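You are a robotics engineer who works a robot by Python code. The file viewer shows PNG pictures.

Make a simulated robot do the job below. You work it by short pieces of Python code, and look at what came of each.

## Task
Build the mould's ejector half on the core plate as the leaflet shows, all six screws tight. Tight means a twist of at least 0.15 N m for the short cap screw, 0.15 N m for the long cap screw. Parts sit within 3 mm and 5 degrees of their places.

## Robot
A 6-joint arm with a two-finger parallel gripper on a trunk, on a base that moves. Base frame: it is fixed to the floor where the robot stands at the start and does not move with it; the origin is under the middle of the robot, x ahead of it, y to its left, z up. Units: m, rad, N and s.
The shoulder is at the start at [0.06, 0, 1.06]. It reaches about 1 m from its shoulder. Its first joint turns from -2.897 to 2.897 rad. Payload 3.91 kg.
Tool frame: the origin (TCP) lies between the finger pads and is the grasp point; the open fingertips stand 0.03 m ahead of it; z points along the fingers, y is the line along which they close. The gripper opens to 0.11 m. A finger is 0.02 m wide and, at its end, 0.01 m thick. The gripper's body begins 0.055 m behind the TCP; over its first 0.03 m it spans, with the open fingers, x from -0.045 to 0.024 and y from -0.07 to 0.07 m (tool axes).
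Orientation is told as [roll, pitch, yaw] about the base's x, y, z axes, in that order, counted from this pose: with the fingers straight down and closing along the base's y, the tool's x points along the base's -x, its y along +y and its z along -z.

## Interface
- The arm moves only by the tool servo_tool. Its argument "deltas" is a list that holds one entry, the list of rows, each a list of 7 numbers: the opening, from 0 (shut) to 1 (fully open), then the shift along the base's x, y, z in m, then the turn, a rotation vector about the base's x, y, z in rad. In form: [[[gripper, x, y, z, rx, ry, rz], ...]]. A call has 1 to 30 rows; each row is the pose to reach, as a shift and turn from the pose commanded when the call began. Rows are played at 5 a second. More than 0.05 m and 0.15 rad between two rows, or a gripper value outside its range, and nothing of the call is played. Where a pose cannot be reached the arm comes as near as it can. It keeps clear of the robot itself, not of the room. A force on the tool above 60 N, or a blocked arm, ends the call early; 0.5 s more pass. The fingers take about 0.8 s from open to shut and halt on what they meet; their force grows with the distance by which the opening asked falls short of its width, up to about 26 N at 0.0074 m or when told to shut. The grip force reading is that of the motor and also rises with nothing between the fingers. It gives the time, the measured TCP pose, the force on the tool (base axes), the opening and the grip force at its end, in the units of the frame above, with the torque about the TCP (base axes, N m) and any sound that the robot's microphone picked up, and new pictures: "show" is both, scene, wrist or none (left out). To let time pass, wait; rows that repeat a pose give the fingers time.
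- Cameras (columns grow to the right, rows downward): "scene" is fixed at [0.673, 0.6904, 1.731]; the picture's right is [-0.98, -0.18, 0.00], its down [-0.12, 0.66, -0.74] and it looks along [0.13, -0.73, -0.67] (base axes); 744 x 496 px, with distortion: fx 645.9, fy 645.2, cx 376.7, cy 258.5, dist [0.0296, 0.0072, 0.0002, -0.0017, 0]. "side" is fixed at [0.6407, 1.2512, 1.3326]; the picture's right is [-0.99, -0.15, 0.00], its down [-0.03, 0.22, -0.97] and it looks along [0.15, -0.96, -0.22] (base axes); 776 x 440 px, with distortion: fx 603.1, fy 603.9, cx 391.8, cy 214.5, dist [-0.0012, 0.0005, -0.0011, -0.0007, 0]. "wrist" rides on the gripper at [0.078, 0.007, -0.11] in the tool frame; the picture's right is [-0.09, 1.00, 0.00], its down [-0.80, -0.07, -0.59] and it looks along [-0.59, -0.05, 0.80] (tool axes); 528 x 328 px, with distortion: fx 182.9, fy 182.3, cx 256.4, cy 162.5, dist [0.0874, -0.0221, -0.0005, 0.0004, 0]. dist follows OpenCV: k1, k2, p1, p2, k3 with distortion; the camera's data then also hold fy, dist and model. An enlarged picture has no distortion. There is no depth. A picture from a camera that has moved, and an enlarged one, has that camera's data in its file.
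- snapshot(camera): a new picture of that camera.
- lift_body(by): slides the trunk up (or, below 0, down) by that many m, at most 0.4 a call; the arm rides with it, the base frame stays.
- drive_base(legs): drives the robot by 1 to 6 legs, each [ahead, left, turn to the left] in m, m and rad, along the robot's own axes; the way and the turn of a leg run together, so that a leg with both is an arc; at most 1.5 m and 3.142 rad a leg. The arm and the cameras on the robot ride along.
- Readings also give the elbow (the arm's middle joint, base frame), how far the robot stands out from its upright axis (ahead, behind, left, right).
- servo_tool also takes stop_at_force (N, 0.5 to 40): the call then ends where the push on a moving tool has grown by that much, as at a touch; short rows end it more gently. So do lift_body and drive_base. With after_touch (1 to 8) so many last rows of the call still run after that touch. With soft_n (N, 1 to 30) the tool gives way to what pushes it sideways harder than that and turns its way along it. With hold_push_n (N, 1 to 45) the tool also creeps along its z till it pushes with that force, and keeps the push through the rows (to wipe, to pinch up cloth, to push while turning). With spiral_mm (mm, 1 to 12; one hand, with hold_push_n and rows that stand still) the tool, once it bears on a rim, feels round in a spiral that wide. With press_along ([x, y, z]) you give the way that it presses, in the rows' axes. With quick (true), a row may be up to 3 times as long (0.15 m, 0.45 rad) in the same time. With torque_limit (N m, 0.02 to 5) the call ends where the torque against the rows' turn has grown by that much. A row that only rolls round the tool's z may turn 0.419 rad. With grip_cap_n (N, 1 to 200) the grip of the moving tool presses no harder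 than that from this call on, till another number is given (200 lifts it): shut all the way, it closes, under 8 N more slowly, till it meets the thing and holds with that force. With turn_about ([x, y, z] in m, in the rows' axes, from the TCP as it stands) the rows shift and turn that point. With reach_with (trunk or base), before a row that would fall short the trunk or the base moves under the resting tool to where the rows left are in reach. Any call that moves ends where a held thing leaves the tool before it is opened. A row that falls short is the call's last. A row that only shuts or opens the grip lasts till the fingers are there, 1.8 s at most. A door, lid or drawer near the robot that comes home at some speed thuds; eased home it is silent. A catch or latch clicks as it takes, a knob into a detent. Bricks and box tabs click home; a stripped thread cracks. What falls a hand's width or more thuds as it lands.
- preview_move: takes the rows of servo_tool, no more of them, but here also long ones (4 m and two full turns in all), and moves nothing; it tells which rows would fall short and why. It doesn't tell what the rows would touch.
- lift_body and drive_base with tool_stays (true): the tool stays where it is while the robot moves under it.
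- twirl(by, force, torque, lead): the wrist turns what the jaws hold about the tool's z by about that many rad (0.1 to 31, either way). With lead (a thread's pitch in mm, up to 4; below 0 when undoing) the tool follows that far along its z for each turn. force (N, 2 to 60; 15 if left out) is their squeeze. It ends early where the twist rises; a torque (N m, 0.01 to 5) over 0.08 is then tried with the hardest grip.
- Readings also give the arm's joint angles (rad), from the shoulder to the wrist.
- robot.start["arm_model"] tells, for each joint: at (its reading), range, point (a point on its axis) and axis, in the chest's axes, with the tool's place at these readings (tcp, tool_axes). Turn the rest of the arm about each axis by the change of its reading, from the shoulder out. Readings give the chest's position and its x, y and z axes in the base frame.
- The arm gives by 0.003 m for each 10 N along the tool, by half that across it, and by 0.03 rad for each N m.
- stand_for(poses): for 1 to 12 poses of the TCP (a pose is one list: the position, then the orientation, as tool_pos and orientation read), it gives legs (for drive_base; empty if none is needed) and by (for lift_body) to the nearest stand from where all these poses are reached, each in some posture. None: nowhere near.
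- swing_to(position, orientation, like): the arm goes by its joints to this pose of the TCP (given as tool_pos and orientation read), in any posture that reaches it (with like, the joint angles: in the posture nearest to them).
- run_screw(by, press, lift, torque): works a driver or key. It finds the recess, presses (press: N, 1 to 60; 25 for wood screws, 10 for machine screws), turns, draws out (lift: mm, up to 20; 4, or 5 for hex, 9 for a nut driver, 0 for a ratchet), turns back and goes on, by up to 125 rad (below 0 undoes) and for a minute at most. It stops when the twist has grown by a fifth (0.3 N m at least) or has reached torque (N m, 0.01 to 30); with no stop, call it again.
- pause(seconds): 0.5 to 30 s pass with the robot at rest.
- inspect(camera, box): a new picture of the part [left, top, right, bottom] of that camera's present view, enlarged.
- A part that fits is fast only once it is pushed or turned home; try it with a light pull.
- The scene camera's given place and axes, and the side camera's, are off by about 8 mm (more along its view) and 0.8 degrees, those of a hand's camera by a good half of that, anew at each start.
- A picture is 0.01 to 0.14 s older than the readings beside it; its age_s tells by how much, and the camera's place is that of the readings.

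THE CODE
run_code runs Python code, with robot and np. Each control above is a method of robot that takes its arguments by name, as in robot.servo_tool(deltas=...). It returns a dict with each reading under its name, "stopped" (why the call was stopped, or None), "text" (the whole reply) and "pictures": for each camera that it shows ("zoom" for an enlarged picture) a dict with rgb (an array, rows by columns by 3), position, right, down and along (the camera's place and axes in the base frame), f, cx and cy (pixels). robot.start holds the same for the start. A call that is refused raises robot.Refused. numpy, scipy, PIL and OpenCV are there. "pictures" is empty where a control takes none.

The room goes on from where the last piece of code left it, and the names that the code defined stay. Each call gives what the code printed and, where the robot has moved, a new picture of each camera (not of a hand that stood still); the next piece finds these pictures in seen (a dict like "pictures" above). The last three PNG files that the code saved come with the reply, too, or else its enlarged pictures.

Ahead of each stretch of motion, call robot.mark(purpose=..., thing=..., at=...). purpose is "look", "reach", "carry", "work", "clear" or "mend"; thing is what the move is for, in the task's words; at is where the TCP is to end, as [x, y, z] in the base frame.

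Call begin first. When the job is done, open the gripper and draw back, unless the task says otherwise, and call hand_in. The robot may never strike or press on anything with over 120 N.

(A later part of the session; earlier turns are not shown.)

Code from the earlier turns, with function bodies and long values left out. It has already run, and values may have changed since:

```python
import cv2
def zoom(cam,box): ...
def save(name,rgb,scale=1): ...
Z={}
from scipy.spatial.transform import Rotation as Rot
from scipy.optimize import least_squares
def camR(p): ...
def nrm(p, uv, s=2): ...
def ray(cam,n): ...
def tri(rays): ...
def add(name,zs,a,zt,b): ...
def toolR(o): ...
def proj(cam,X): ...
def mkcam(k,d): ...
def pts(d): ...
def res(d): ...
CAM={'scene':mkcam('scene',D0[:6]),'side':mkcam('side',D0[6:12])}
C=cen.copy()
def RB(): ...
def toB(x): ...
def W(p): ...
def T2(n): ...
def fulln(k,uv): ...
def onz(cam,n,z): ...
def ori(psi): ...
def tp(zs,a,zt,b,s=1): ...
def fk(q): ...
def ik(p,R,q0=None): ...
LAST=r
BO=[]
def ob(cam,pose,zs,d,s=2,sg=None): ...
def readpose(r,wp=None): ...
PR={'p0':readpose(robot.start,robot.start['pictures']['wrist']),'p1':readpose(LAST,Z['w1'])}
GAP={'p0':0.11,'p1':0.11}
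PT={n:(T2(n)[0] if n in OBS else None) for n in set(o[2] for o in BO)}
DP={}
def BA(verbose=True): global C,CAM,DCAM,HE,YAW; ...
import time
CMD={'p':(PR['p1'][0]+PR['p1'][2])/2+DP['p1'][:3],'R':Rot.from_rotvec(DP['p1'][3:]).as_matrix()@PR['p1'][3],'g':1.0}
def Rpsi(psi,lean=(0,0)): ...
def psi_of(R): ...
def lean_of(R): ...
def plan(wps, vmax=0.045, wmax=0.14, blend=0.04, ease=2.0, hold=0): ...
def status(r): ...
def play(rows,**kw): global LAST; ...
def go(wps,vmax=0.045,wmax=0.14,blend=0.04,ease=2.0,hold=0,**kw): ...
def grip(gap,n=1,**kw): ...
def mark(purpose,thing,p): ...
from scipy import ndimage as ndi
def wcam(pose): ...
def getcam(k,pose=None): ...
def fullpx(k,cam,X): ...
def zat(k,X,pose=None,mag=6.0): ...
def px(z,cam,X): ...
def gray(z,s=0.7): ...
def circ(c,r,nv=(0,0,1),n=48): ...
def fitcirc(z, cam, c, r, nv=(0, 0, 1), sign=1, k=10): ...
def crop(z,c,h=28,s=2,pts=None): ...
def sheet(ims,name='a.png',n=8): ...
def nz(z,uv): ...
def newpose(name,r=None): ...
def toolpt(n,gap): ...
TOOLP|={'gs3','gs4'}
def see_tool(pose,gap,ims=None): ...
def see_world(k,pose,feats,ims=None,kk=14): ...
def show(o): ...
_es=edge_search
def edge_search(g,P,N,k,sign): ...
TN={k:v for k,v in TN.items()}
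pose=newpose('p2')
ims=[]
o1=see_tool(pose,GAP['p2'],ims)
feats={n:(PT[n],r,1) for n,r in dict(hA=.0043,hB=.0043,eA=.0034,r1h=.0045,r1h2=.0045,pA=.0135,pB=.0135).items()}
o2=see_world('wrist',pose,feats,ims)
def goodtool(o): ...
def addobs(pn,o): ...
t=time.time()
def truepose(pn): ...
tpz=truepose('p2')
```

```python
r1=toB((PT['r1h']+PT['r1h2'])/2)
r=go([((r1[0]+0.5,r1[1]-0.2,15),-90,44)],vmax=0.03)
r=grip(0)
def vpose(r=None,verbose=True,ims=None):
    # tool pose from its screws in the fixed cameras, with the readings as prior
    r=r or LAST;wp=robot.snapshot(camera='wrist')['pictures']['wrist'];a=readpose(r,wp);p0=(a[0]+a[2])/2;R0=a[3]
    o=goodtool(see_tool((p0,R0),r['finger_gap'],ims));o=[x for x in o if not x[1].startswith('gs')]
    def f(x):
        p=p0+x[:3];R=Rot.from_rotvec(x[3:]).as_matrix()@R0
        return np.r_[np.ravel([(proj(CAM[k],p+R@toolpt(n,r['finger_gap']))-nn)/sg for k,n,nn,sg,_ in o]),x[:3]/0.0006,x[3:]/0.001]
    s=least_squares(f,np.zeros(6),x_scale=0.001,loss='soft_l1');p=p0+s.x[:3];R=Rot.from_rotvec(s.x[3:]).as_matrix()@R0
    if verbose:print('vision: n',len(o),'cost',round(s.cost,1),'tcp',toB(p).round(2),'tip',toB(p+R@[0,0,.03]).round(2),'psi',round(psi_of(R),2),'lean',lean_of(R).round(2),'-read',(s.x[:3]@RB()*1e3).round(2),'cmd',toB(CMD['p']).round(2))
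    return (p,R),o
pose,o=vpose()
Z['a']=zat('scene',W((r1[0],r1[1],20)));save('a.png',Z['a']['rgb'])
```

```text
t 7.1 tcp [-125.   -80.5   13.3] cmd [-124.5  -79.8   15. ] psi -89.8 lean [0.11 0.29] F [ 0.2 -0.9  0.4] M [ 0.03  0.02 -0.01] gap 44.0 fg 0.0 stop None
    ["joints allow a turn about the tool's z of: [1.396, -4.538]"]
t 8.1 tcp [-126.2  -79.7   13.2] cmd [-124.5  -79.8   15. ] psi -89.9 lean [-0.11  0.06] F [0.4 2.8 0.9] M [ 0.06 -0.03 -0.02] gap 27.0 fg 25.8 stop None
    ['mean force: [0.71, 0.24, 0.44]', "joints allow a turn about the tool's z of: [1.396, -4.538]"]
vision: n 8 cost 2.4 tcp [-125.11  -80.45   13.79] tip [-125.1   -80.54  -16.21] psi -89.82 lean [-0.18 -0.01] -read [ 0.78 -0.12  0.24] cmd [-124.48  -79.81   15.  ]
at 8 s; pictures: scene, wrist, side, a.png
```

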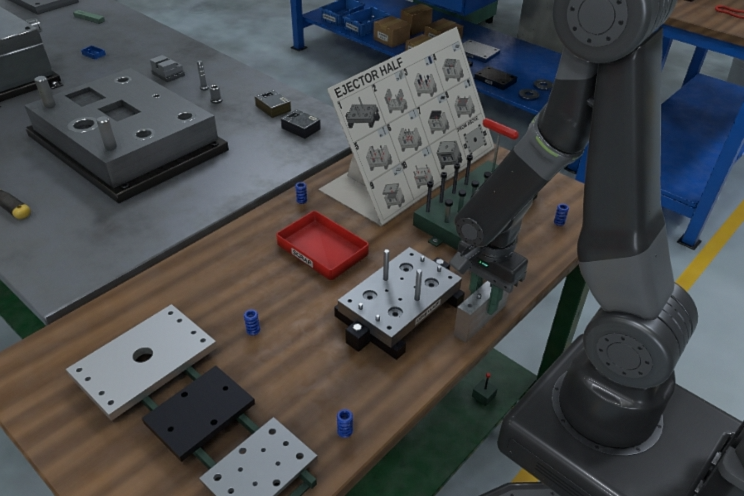

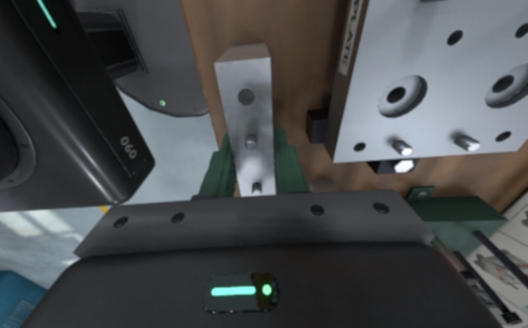

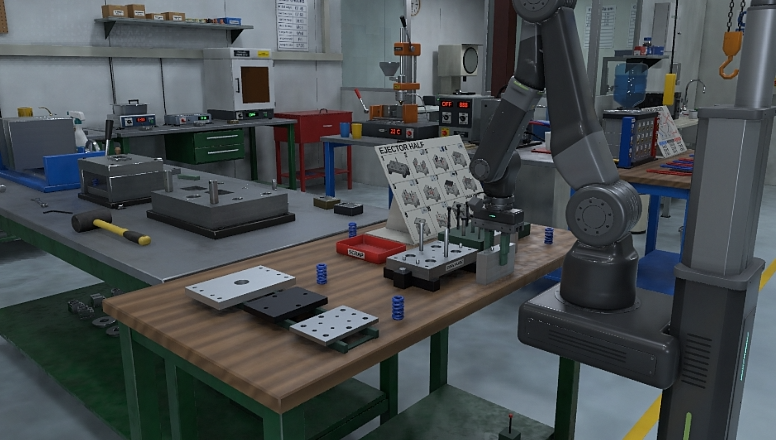

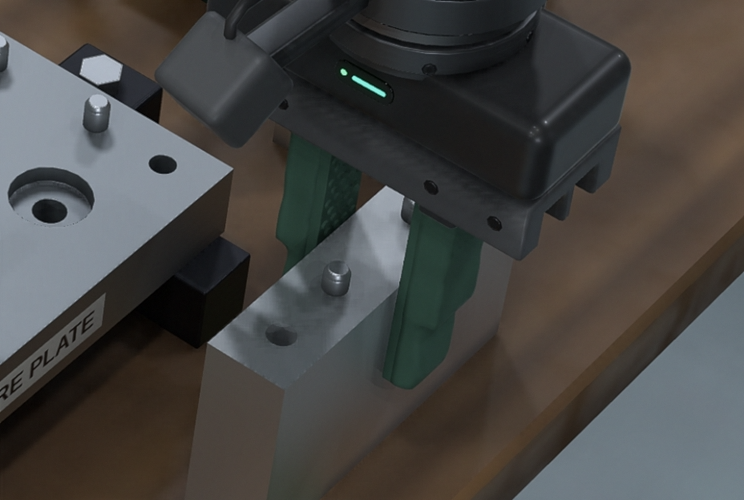

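```python
mark('carry','first spacer block',(0.8,84.6,66))
c=toB(CMD['p'])
r=go([((c[0],c[1],155),-90,None),((0.8,84.6,155),0,None),((0.8,84.6,84),0,None)],hold=1)
pose,o=vpose()
# general edge tracker
def boxedges(lo,hi):
    E=[]
    for a in range(3):
        b,c=(a+1)%3,(a+2)%3
        for sb in(0,1):
            for sc in(0,1):
                p=np.zeros(3);p[b]=(lo,hi)[sb][b];p[c]=(lo,hi)[sc][c];q=p.copy();p[a]=lo[a];q[a]=hi[a]
                n1=np.eye(3)[b]*(2*sb-1);n2=np.eye(3)[c]*(2*sc-1);E.append((p,q,n1,n2))
    return E
def objpose(x): return W(x[:3]),RB()@Rot.from_rotvec(np.radians(x[3:6])).as_matrix()
def samples(model,x,cam,step=3.0):
    p,R=objpose(x);o=R.T@(cam[0]-p)*1000;S=[];T=[]
    for a,b,n1,n2 in model.get('edges',[]):
        m=(a+b)/2;d=(o-m)/np.linalg.norm(o-m)
        if max(d@n1,d@n2)<0.05: continue
        if 0<min(d@n1,d@n2)<0.08: continue
        L=np.linalg.norm(b-a);t=np.arange(2,L-1.9,step)/L;S+=list(a+np.outer(t,b-a));T+=[(b-a)/L]*len(t)
    for c,r in model.get('circles',[]):
        if o[2]<c[2]: continue
        t=np.linspace(0,2*np.pi,20,endpoint=False);S+=list(np.array(c)+r*np.c_[np.cos(t),np.sin(t),0*t]);T+=list(np.c_[-np.sin(t),np.cos(t),0*t])
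    for c,r,z0,z1 in model.get('cyls',[]):
        d=o[:2]-np.array(c);L=np.linalg.norm(d);d/=L;e=np.array([-d[1],d[0]]);sa=r/L;ca=np.sqrt(1-sa*sa)
        for s in(1,-1):
            for zz in np.arange(z0,z1+.01,step/2):S.append(np.r_[np.array(c)+r*(s*ca*e+sa*d),zz]);T.append(np.array([0,0,1.]))
    return np.array(S),np.array(T)
def occluded(Xw,cam,boxes):
    m=np.zeros(len(Xw),bool)
    for p,R,lo,hi in boxes:
        a=(Xw-p)@R*1000;o=(cam[0]-p)@R*1000;d=o-a;d[np.abs(d)<1e-9]=1e-9
        t1=(np.array(lo)-a)/d;t2=(np.array(hi)-a)/d;tn=np.minimum(t1,t2).max(1);tf=np.maximum(t1,t2).min(1)
        m|=(tn<tf)&(tf>1e-4)&(tn<1)
    return m
def handboxes(pose,gap):
    p,R=pose;g=gap*500
    return [(p,R,(-11,g+.3,7),(11,g+11,31)),(p,R,(-11,-g-11,7),(11,-g-.3,31)),(p,R,(-13,g+.3,-56),(13,g+18,7)),(p,R,(-13,-g-18,-56),(13,-g-.3,7)),(p,R,(-26,-60,-105),(26,60,-54)),(p,R,(-46,-25,-100),(-20,25,-54)),(p,R,(-45,-45,-300),(45,45,-105))]
def camboxes(pose): return [(pose[0],pose[1],(58,-12,-135),(100,25,-92))]
FIX=[]
def bbox(lo,hi): return (C,RB(),lo,hi)
def track(model,x0,views,pose=None,gap=0,prior=(3,3,3,2,2,2),ks=(9,5,3,2),draw=None,extra=(),step=3.0,minst=2.0):
    x=np.array(x0,float);x0=x.copy()
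    for k in ks:
        M=[]
        for kc,z in views:
            cam=getcam(kc,pose);S,T=samples(model,x,cam,step);p,R=objpose(x);Xw=p+S@R.T/1000
            ok=((Xw-cam[0])@cam[1][:,2])>0.02
            P=px(z,cam,Xw);Tt=px(z,cam,Xw+T@R.T*1e-4)-P;N=np.c_[Tt[:,1],-Tt[:,0]];N/=np.linalg.norm(N,axis=1)[:,None]+1e-12
            H,Wd=z['rgb'].shape[:2];ok&=(P[:,0]>k+2)&(P[:,1]>k+2)&(P[:,0]<Wd-k-3)&(P[:,1]<H-k-3)
            bx=[bbox(*b) for b in list(FIX)+list(extra)]+(handboxes(pose,gap)+(camboxes(pose) if kc!='wrist' else []) if pose is not None else [])
            ok&=~occluded(Xw,cam,bx)
            if not ok.any(): continue
            S,P,N=S[ok],P[ok],N[ok];off,st=edge_search(gray(z,0.8),P,N,k,0);g=st>minst
            M.append((cam,z,S[g],P[g]+N[g]*off[g,None],N[g],np.minimum(st[g]/10,1),kc))
        def f(y):
            p,R=objpose(y);return np.concatenate([((px(z,cam,p+S@R.T/1000)-Q)*N).sum(1)*w/(0.15*k+0.2) for cam,z,S,Q,N,w,_ in M])
        def ff(y):
            e=f(y);return np.r_[np.sign(e)*np.sqrt(np.log1p(e*e)),(y-x0)/prior]
        s=least_squares(ff,x,x_scale=0.1);x=s.x
    e=f(x);sd=np.sqrt(np.diag(np.linalg.inv(s.jac.T@s.jac)))
    print('track',x.round(2),'sd',sd.round(2),'n',[len(m[2]) for m in M],'inl',round(float((np.abs(e)<1.5).mean()),2))
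    if draw:
        ims=[]
        for cam,z,S,Q,N,w,kc in M:
            im=np.clip(255*(z['rgb']/255.)**0.8,0,255).astype(np.uint8).copy();p,R=objpose(x);P=px(z,cam,p+S@R.T/1000)
            for a,q,n in zip(P,Q,N):cv2.circle(im,(int(round(a[0]*8)),int(round(a[1]*8))),6,(0,255,0) if abs((a-q)@n)<0.8 else (255,0,0),-1,cv2.LINE_AA,3)
            ims.append(im)
        strip(ims,draw)
    return x
def strip(ims,name):
    H=max(i.shape[0] for i in ims);save(name,np.hstack([np.pad(i,((0,H-i.shape[0]),(0,2),(0,0))) for i in ims]))
RISER={'edges':boxedges((-62.7,-13.5,0),(62.7,13.5,71.8)),'circles':[((46.1,0,71.8),4.5),((-46.1,0,71.8),4.5)]}
tb=toB(pose[0]);x0=[tb[0]-0.85,tb[1],tb[2]-65.5,0,0,0]
Xc=W((0,84.6,tb[2]-35))
V=[('scene',zat('scene',Xc,mag=5)),('side',zat('side',Xc)),('wrist',zat('wrist',W((-45,84.6,tb[2]-10)),pose,mag=2.5))]
x=track(RISER,x0,V,pose,LAST['finger_gap'],draw='a.png')
x=track(RISER,x,V[:2],pose,LAST['finger_gap'])
```

```text
t 12.5 tcp [ 2.4 87.  82.7] cmd [ 0.8 84.6 84. ] psi -0.2 lean [-0.06 -0.06] F [ 0.4  0.1 -7.1] M [ 0.01 -0.   -0.01] gap 27.0 fg 26.1 stop None
    ["joints allow a turn about the tool's z of: [2.443, -3.491]"]
vision: n 7 cost 0.6 tcp [ 1.68 85.22 83.49] tip [ 1.76 85.22 53.49] psi -0.06 lean [-0.01 -0.14] -read [ 0.15  0.01 -0.13] cmd [ 0.8 84.6 84. ]
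track [ 0.4  85.55 17.98  0.09 -0.03  0.16] sd [0.03 0.04 0.02 0.03 0.02 0.03] n [153, 209, 117] inl 0.83
track [ 0.53 85.47 17.96  0.03 -0.09  0.25] sd [0.05 0.06 0.03 0.05 0.03 0.04] n [154, 209] inl 0.82
at 13 s; pictures: scene, wrist, side
```

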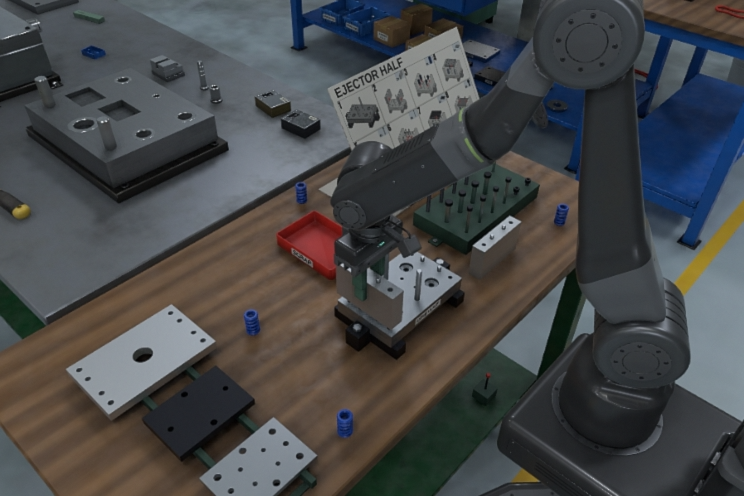

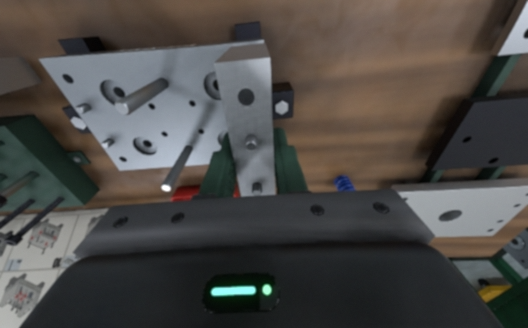

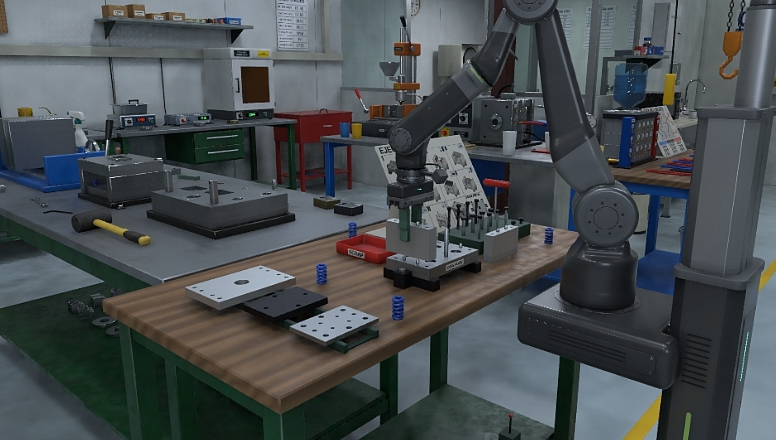

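View /workdir/runs/start0/a.png

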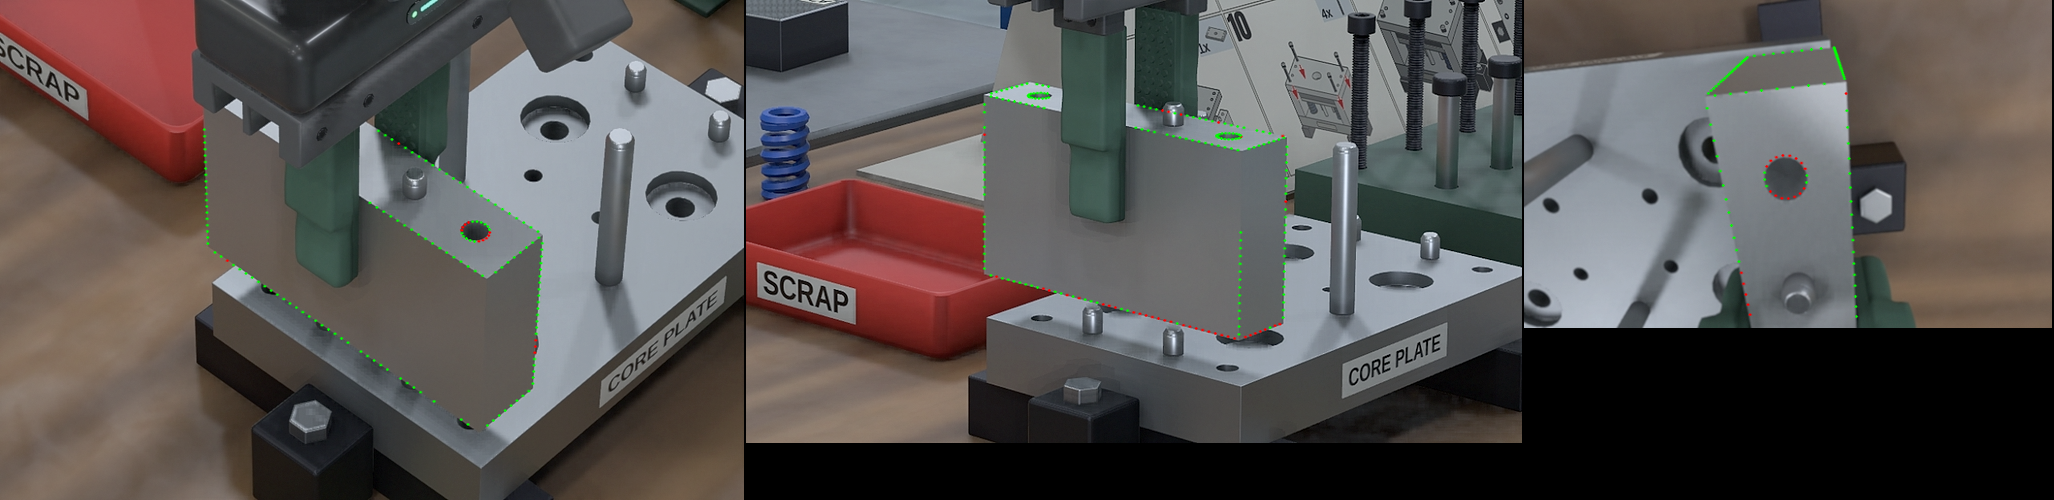

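```python
def strip(ims,name):
    H=max(i.shape[0] for i in ims);im=np.hstack([np.pad(i,((0,H-i.shape[0]),(0,2),(0,0))) for i in ims])
    save(name,im,min(1,1560/im.shape[1]))
COREF=dict(hA=.0043,hB=.0043,hC=.0043,hD=.0043,eA=.0034,eC=.0034,eD=.0034)
def calib_here(pn,pose,o,feats,boxes=()):
    newpose(pn);fs={n:(PT[n],r,1) for n,r in feats.items()}
    bx=[bbox(*b) for b in list(FIX)+list(boxes)]+handboxes(pose,LAST['finger_gap'])
    fs={n:v for n,v in fs.items() if not occluded(circ(v[0],v[1]+.001,n=8)+[0,0,.0003],wcam(pose),bx).any()}
    o2=[x for x in see_world('wrist',pose,fs,kk=8) if x[4][2]<0.25 and abs(x[4][1]/feats[x[1]]-1)<0.06 and x[4][3]>8]
    print([(x[1],x[4][4].round(1).tolist()) for x in o2]);addobs(pn,o+o2)
calib_here('p3',pose,o,COREF,[((-63,71,18),(63,99,90))])
c=toB(CMD['p'])
r=go([((c[0]-0.7,c[1]-0.9,c[2]-5),None,None),((c[0]-0.7,c[1]-0.9,c[2]-21),None,None)],vmax=0.004,blend=0.002,ease=0,stop_at_force=10)
pose,o=vpose()
V=[('scene',zat('scene',W((0,84.6,30)),mag=5)),('side',zat('side',W((0,84.6,30))))]
x=track(RISER,[0,84.6,toB(pose[0])[2]-65.5,0,0,0],V,pose,LAST['finger_gap'],draw='a.png')
```

```text
[('hA', [-0.4, 0.2]), ('hB', [0.4, 0.6]), ('eA', [-0.3, 0.4]), ('eC', [-0.3, 0.0]), ('eD', [-0.2, 0.3])]
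t 14.0 tcp [ 0.9 84.  66.2] cmd [ 0.1 83.7 63. ] psi -0.1 lean [ 0.06 -0.17] F [2.  1.5 1.8] M [-0.04 -0.13 -0.07] gap 27.0 fg 25.8 stop None
    ["joints allow a turn about the tool's z of: [2.443, -3.491]"]
vision: n 6 cost 2.0 tcp [ 0.41 84.43 65.97] tip [ 0.52 84.47 35.97] psi -0.02 lean [ 0.07 -0.21] -read [-0.77  0.6  -0.8 ] cmd [ 0.1 83.7 63. ]
track [-0.9  85.25  0.46  0.46 -0.07  0.24] sd [0.05 0.05 0.04 0.05 0.03 0.04] n [164, 218] inl 0.81
at 14 s; pictures: scene, wrist, side, a.png
```

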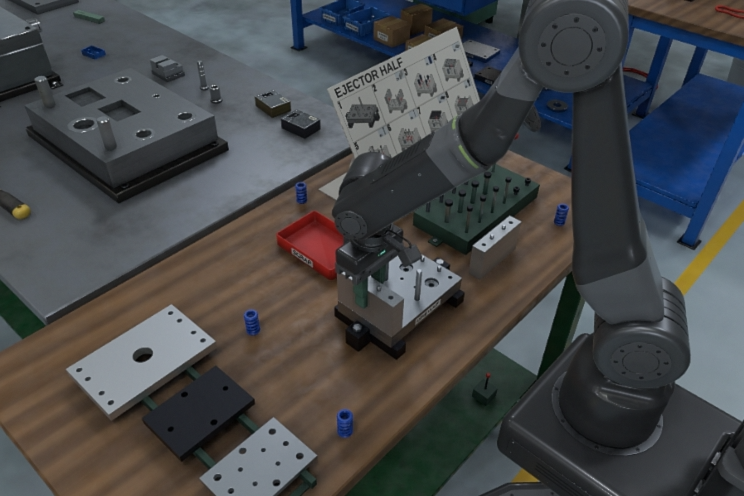

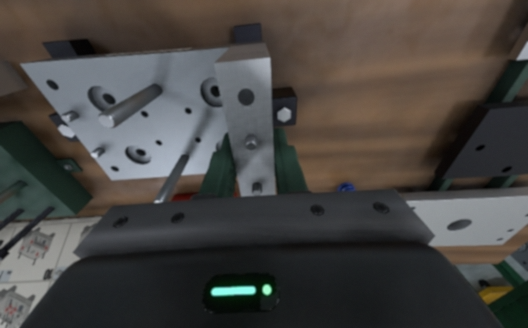

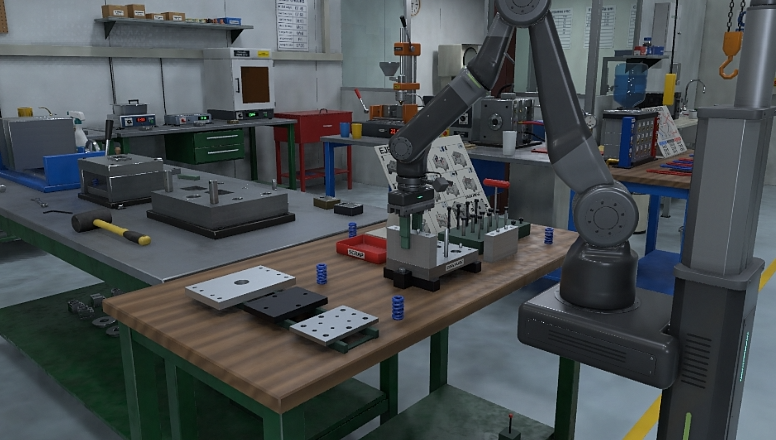

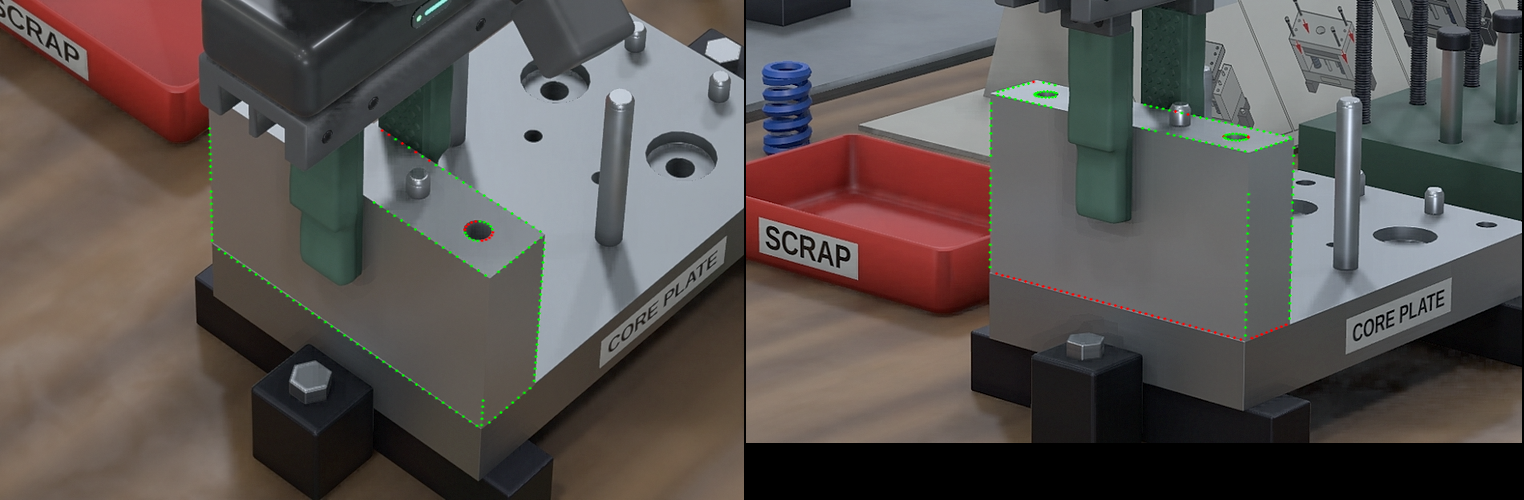

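```python
c=toB(CMD['p'])
mark('clear','first spacer block',(c[0],c[1],125))
r=grip(52)
r2=toB((PT['r2h']+PT['r2h2'])/2);print(r2)
mark('reach','second spacer block',(r2[0],r2[1],15))
r=go([((c[0],c[1],135),0,52),((r2[0],r2[1],125),-90,48),((r2[0],r2[1],15),-90,46)],blend=[0.02,0.05])
pose,o=vpose()
FIX.append(((-63,71,0.5),(63,98,72)))
V=[('scene',zat('scene',W((0,84.6,40)))),('side',zat('side',W((0,84.6,40))))]
for sx in(1,-1):
    rs=[]
    for k,z in V:
        f=fitcirc(z,CAM[k],W((46.1*sx,84.6,72)),0.0045);rs.append(ray(CAM[k],nz(z,f[0])))
    print('riser hole',toB(tri(rs)[0]).round(2))
```

```text
t 15.7 tcp [ 0.6 83.9 66.8] cmd [ 0.1 83.7 63. ] psi -0.2 lean [-0.06 -0.06] F [ 0.2 -0.7 -1.1] M [-0.   -0.01 -0.01] gap 51.6 fg 0.0 stop None
    ['mean force: [0.1, 0.78, -1.76]', "joints allow a turn about the tool's z of: [2.443, -3.491]"]
[ -49.4411 -227.9097   20.1229]
t 20.1 tcp [ -50.7 -230.8   16. ] cmd [ -49.4 -227.9   15. ] psi -90.3 lean [ 0.11 -0.  ] F [0.6 0.6 0.6] M [ 0.04 -0.01 -0.02] gap 46.9 fg 0.1 stop None
    ["joints allow a turn about the tool's z of: [1.745, -4.189]"]
vision: n 9 cost 0.7 tcp [ -50.65 -231.54   15.75] tip [ -50.63 -231.53  -14.25] psi -90.25 lean [ 0.02 -0.02] -read [ 0.23 -0.09 -0.52] cmd [ -49.44 -227.91   15.  ]
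riser hole [45.55 84.47 72.26]
riser hole [-46.53  84.65  72.16]
at 20 s; pictures: scene, wrist, side, 080_zoom.png, 081_zoom.png, 082_zoom.png
```

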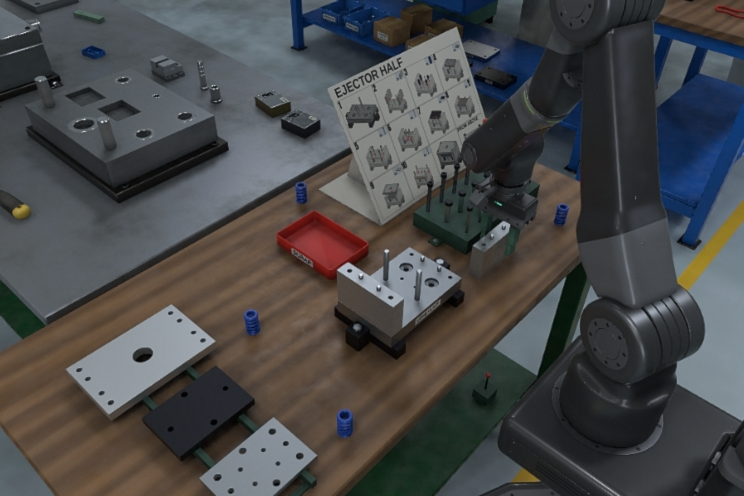

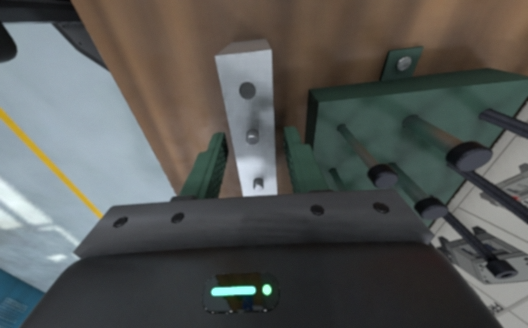

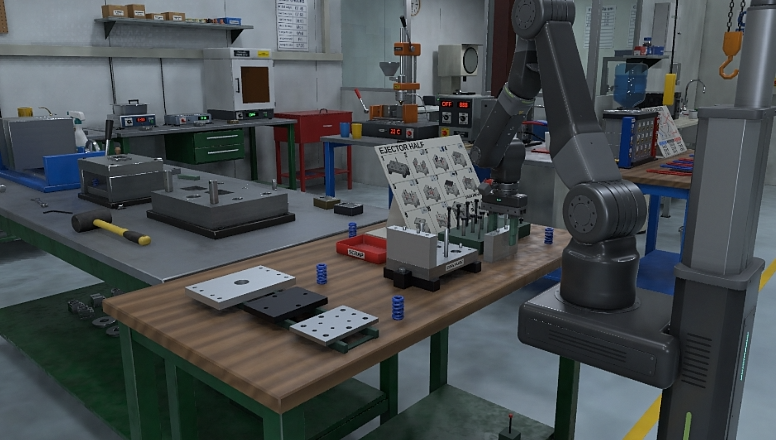

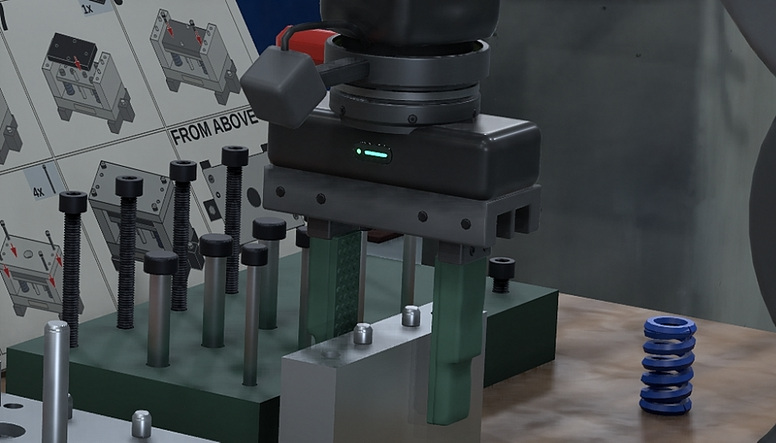

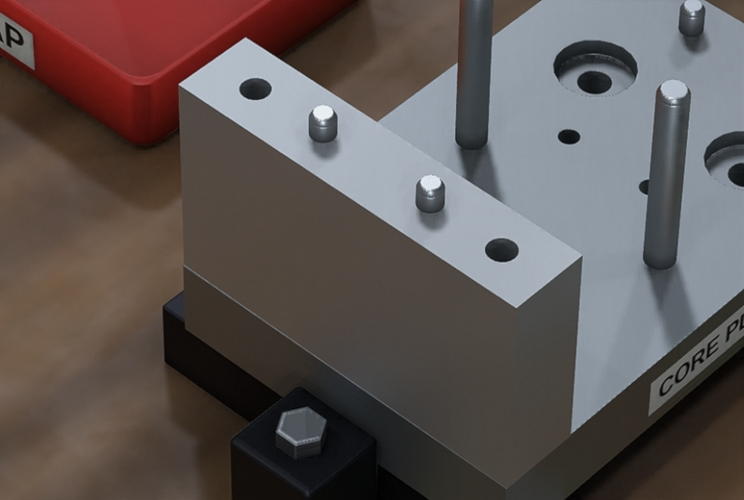

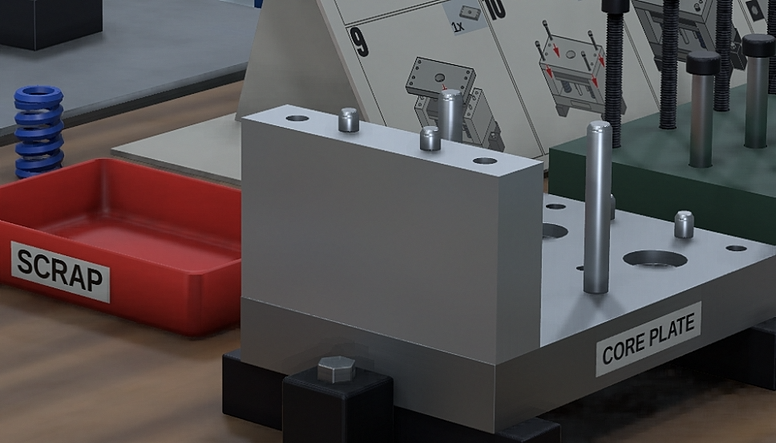

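```python
print(LAST['robot x, y, heading'],LAST['chest position'],LAST['chest axes'],LAST['joint angles'])
def sync(pose): CMD['p']=pose[0].copy()
sync(pose)
rows=plan([((r2[0],r2[1],15),None,36)],ease=0)
rows+= [[0]+rows[-1][1:]]
r=play(rows)
pose,o=vpose()
print(LAST['robot x, y, heading'],LAST['chest position'],LAST['chest axes'],LAST['joint angles'])
RISER={'edges':boxedges((-63,-13.5,0),(63,13.5,72.2)),'circles':[((46.1,0,72.2),4.5),((-46.1,0,72.2),4.5)]}
save('a.png',zat('scene',W((r2[0],r2[1],20)))['rgb'],0.6)
```

```text
[0.3607, 0.0893, -0.565] [0.3627, 0.0869, 1.0602] [[0.8431, -0.5377, -0.0008], [0.5377, 0.8431, 0.0006], [0.0004, -0.0009, 1.0]] [0.347, 0.613, 0.0, 1.881, 0.003, 0.648, 1.218]
t 21.1 tcp [ -48.4 -225.9   14.8] cmd [ -49.4 -227.9   15. ] psi -90.3 lean [0.17 0.11] F [-0.3 -1.2  1.1] M [-0.38  0.02 -0.07] gap 26.7 fg 25.9 stop None
    ["joints allow a turn about the tool's z of: [1.745, -4.189]"]
vision: n 9 cost 0.4 tcp [ -48.06 -226.75   15.  ] tip [ -48.06 -226.69  -15.  ] psi -90.16 lean [0.11 0.  ] -read [-0.02 -0.31  0.19] cmd [ -49.44 -227.91   15.  ]
[0.3607, 0.0893, -0.565] [0.3627, 0.0868, 1.0601] [[0.8431, -0.5377, -0.0009], [0.5377, 0.8431, 0.0006], [0.0004, -0.001, 1.0]] [0.333, 0.614, 0.0, 1.881, 0.003, 0.646, 1.232]
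at 21 s; pictures: scene, wrist, side, a.png
```

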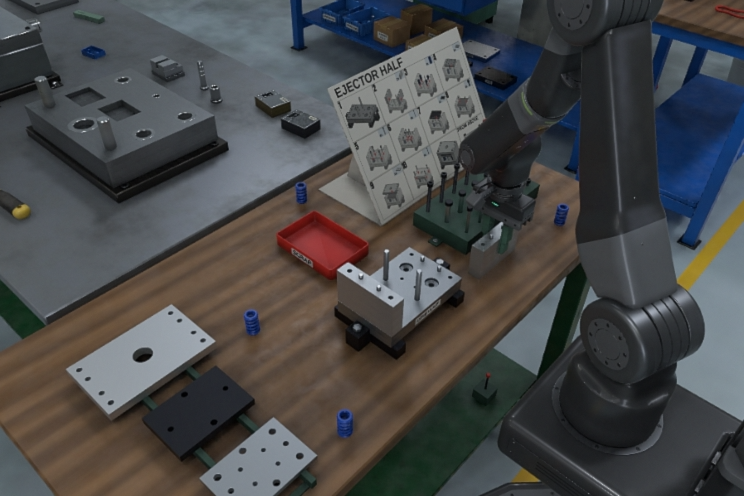

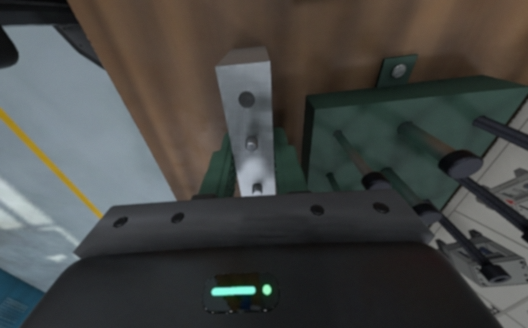

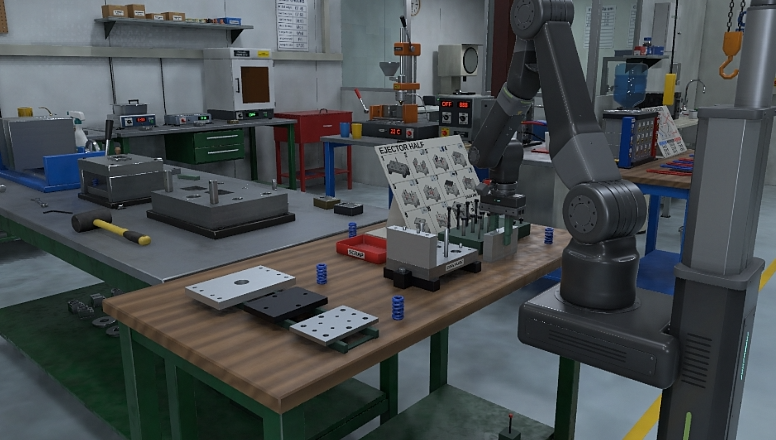

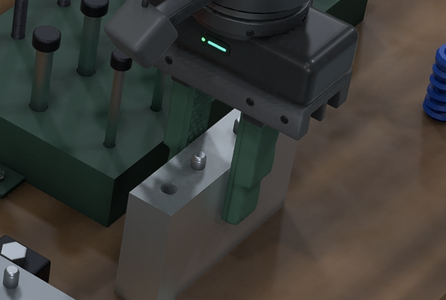

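```python
ERR=[]
def resync(pose,p_from=None):
    ERR.append((toB(SYNC[0]) if SYNC else None,toB(CMD['p']),toB(pose[0]),LAST['contact_force']));SYNC[:]=[pose[0].copy()];CMD['p']=pose[0].copy()
SYNC=[pose[0].copy()];sync(pose)
mark('carry','second spacer block',(-1.2,-84.6,66))
c=toB(CMD['p'])
r=go([((c[0],c[1],140),-90,None),((-1.5,-85.5,135),0,None),((-1.5,-85.5,84),0,None)],blend=0.03,hold=1)
pose,o=vpose();resync(pose)
tb=toB(pose[0]);x0=[tb[0]+1.2,tb[1],tb[2]-66.7,0,0,0]
Xc=W((0,-84.6,tb[2]-35))
V=[('scene',zat('scene',Xc,mag=5)),('side',zat('side',Xc)),('wrist',zat('wrist',W((-45,-84.6,tb[2]-10)),pose,mag=2.5))]
x=track(RISER,x0,V,pose,LAST['finger_gap'],draw='a.png')
x2=track(RISER,x,V[:2],pose,LAST['finger_gap'])
calib_here('p4',pose,o,COREF,[((-63,-99,17),(63,-71,90)),((-43,-6,0),(-31,6,68)),((31,-6,0),(43,6,68))])
```

```text
t 25.5 tcp [  0.1 -82.9  85.7] cmd [ -1.5 -85.5  84. ] psi -0.0 lean [-0.11  0.06] F [ 0.1  0.3 -6.4] M [-0.01  0.   -0.01] gap 26.7 fg 26.5 stop None
    ["joints allow a turn about the tool's z of: [2.967, -2.967]"]
vision: n 7 cost 1.4 tcp [ -0.84 -82.41  85.97] tip [ -0.84 -82.43  55.97] psi 0.06 lean [-0.05 -0.01] -read [-0.68  0.65  0.14] cmd [ -1.5 -85.5  84. ]
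track [  0.11 -82.61  18.91  -0.15  -0.16   0.11] sd [0.02 0.04 0.02 0.03 0.02 0.03] n [171, 208, 119] inl 0.99
track [  0.18 -82.7   18.87  -0.17  -0.19   0.18] sd [0.05 0.06 0.03 0.04 0.02 0.04] n [171, 208] inl 0.99
[('eA', [0.8, 0.4]), ('eD', [1.0, 0.3])]
at 26 s; pictures: scene, wrist, side, a.png
```

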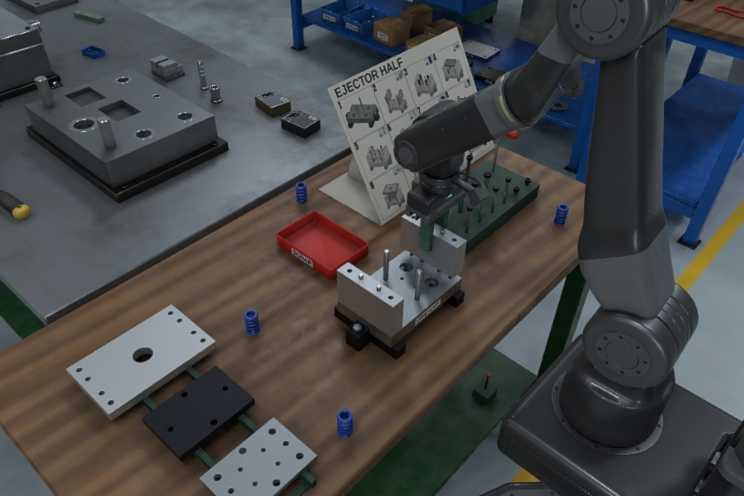

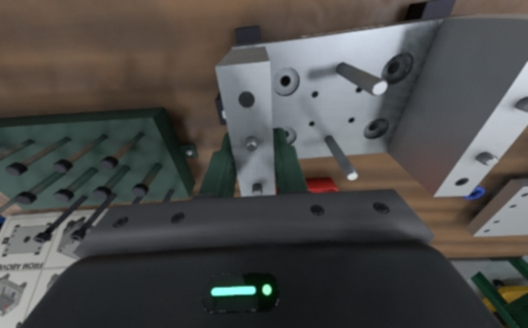

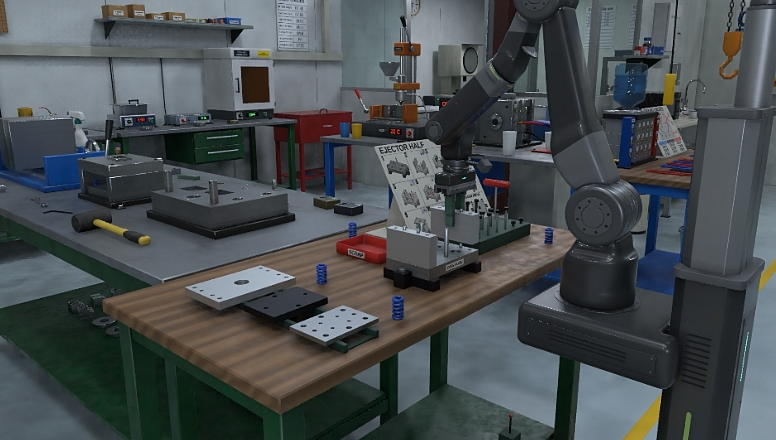

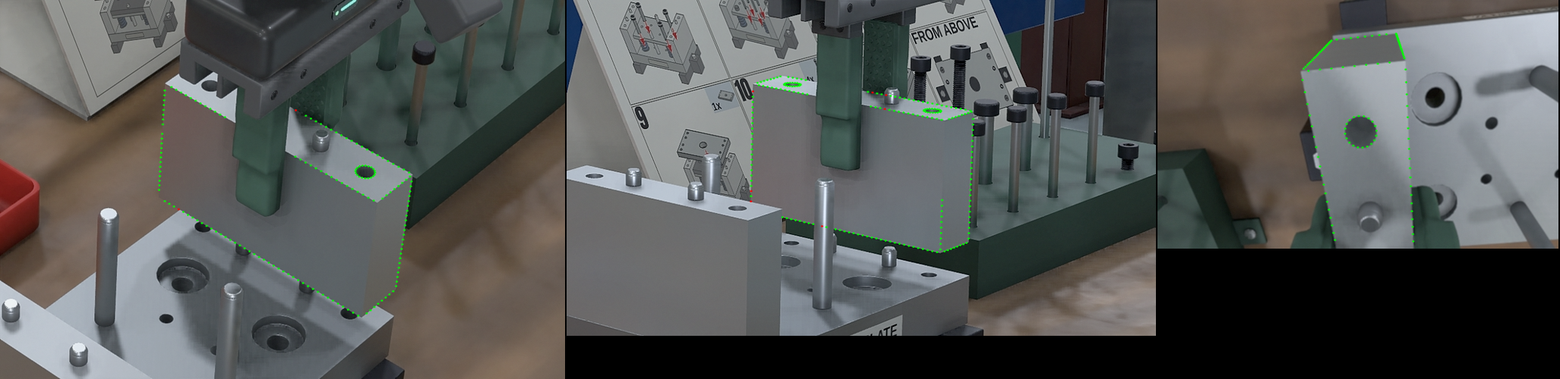

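```python
c=toB(CMD['p'])
r=go([((c[0]-0.1,c[1]-2.0,c[2]-5),None,None),((c[0]-0.1,c[1]-2.0,c[2]-22),None,None)],vmax=0.004,blend=0.002,ease=0,stop_at_force=10)
pose,o=vpose();resync(pose)
V=[('scene',zat('scene',W((0,-84.6,30)),mag=5)),('side',zat('side',W((0,-84.6,30))))]
x=track(RISER,[0,-84.6,toB(pose[0])[2]-67,0,0,0],V,pose,LAST['finger_gap'],draw='a.png')
```

```text
t 27.4 tcp [ -1.5 -84.2  68.2] cmd [ -1.5 -84.2  68.2] psi 0.0 lean [0.29 0.  ] F [-0.9  2.2 -2.6] M [ 0.09 -0.09  0.04] gap 26.7 fg 25.6 stop stopped in row 6: the force on the tool changed by as much as was asked; the commanded pose now lies on the row's line, as far along as the tool got
    ["joints allow a turn about the tool's z of: [2.967, -2.967]", "stopped in row 6: the force on the tool changed by as much as was asked; the commanded pose now lies on the row's line, as far along as the tool got"]
vision: n 8 cost 0.7 tcp [ -1.37 -84.95  67.17] tip [ -1.35 -84.82  37.17] psi 0.04 lean [ 0.25 -0.03] -read [-0.02  0.14 -0.52] cmd [ -1.55 -84.25  68.18]
track [ -0.33 -84.98   0.01   0.14  -0.08   0.19] sd [0.05 0.09 0.03 0.06 0.03 0.04] n [167, 206] inl 1.0
at 27 s; pictures: scene, wrist, side, a.png
```

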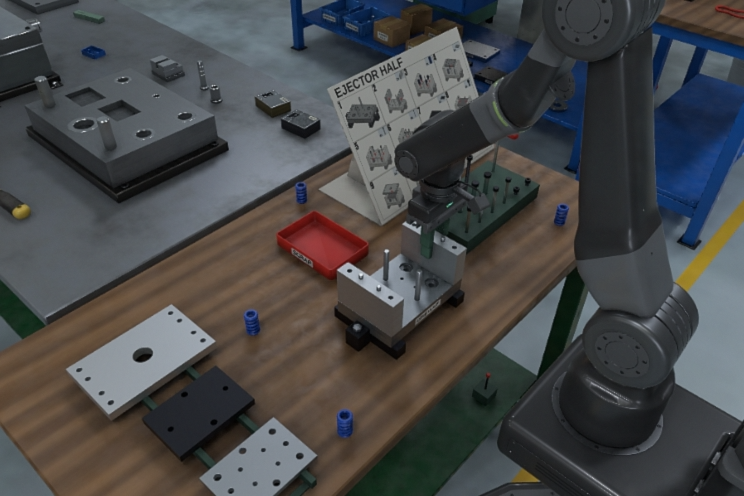

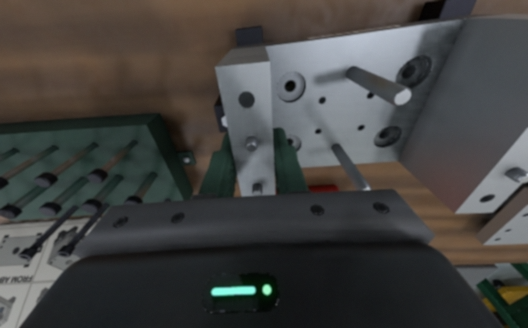

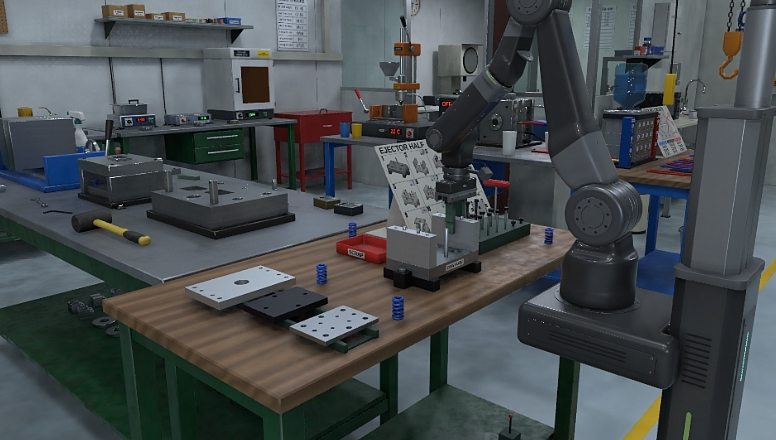

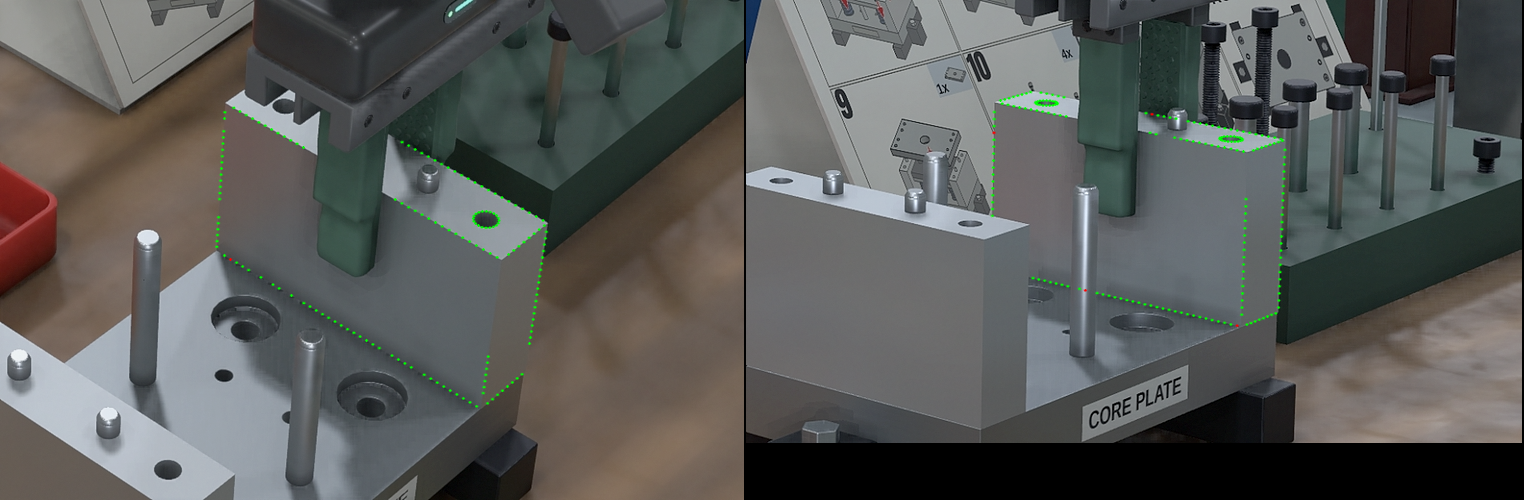

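```python
FIX.append(((-63,-98,0.5),(63,-71.3,72)))
BA(False)
def bluemask(z):
    a=z['rgb'].astype(float);return (a[...,2]>1.45*a[...,0]+5)&(a[...,2]>1.3*a[...,1])&(a[...,2]>22)
def spring_sil(z,cam,c,ztop,zbot):
    # signed distances (mm) of the left and right silhouette from the vertical line through c
    m=ndi.binary_opening(bluemask(z),iterations=1);v,u=np.nonzero(m)
    d=np.c_[(u-z['cx'])/z['f'],(v-z['cy'])/z['f'],np.ones(len(u))]@cam[1].T@RB();o=toB(cam[0])
    h=np.array(c[:2])-o[:2];L=np.linalg.norm(h);h/=L;e=np.array([-h[1],h[0]])
    t=L/(d[:,:2]@h);s=t*(d[:,:2]@e);zz=o[2]+t*d[:,2];k=(np.abs(s)<19)&(zz>zbot-12)&(zz<ztop+12)
    return e,np.percentile(s[k],0.15),np.percentile(s[k],99.85),zz[k].min(),zz[k].max()
SP={}
for n in('sp1','sp2','sp3','sp4'):
    c=toB(PT[n]);SP[n]=c.copy();print(n,c.round(1))
    for k in('scene','side'):
        z=zat(k,W(c-[0,0,20]));
        try:
            e,a,b,z0,z1=spring_sil(z,CAM[k],c,-8,-52);print('  ',k,'off',round((a+b)/2,2),'dia',round(b-a,1),'z',round(z0,1),round(z1,1),round((z0+z1)/2,1))
        except Exception as ex:print(ex)
c=toB(CMD['p'])
mark('clear','second spacer block',(c[0],c[1],125))
r=grip(46)
s=SP['sp1'];mark('reach','first spring',(s[0],s[1],2))
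r=go([((c[0],c[1],135),0,46),((s[0],s[1]+3,90),-90,44),((s[0],s[1]+3,28),-90,44)],blend=[0.02,0.04])
pose,o=vpose();resync(pose)
save('a.png',zat('wrist',W(s),pose,mag=3)['rgb'])
```

```text
cost 69.9 753 C [ 0.7613 -0.1198  0.9019] yaw -32.165 hole pitch 169.42527835999138
sp1 [ -83.6 -428.7   -8.7]
   scene off -0.62 dia 23.8 z -58.8 -0.8 -29.8
   side off -0.43 dia 23.6 z -53.5 -6.5 -30.0
sp2 [154.7 218.7  -8.7]
   scene off 0.07 dia 24.0 z -63.9 2.3 -30.8
   side off -0.08 dia 23.7 z -55.4 -5.0 -30.2
sp3 [-108.4  255.4   -8.2]
   scene off 0.1 dia 24.2 z -64.0 4.0 -30.0
   side off 0.02 dia 23.8 z -56.5 -4.4 -30.4
sp4 [ 373.9 -102.1   -8.2]
   scene off 0.31 dia 23.7 z -59.6 -0.9 -30.3
   side off 0.23 dia 23.7 z -52.2 -5.9 -29.1
t 28.7 tcp [ -1.3 -84.4  68.2] cmd [ -1.6 -84.8  67.2] psi -0.0 lean [0.4  0.11] F [ 0.7  0.9 -0.5] M [ 0.02 -0.03 -0.01] gap 45.8 fg 0.1 stop None
    ['mean force: [0.34, 1.01, -1.5]', "joints allow a turn about the tool's z of: [2.967, -2.967]"]
t 32.9 tcp [ -85.9 -426.    28.3] cmd [ -83.6 -425.7   28. ] psi -90.0 lean [0.   0.06] F [ 0.2  0.2 -0.3] M [ 0.02 -0.02  0.05] gap 45.0 fg 0.2 stop None
    ["joints allow a turn about the tool's z of: [2.094, -3.665]"]
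vision: n 10 cost 1.4 tcp [ -85.36 -426.56   27.97] tip [ -85.32 -426.56   -2.03] psi -90.02 lean [-0.01 -0.07] -read [ 0.46 -0.12 -0.42] cmd [ -83.56 -425.68   28.  ]
at 33 s; pictures: scene, wrist, side, a.png
```

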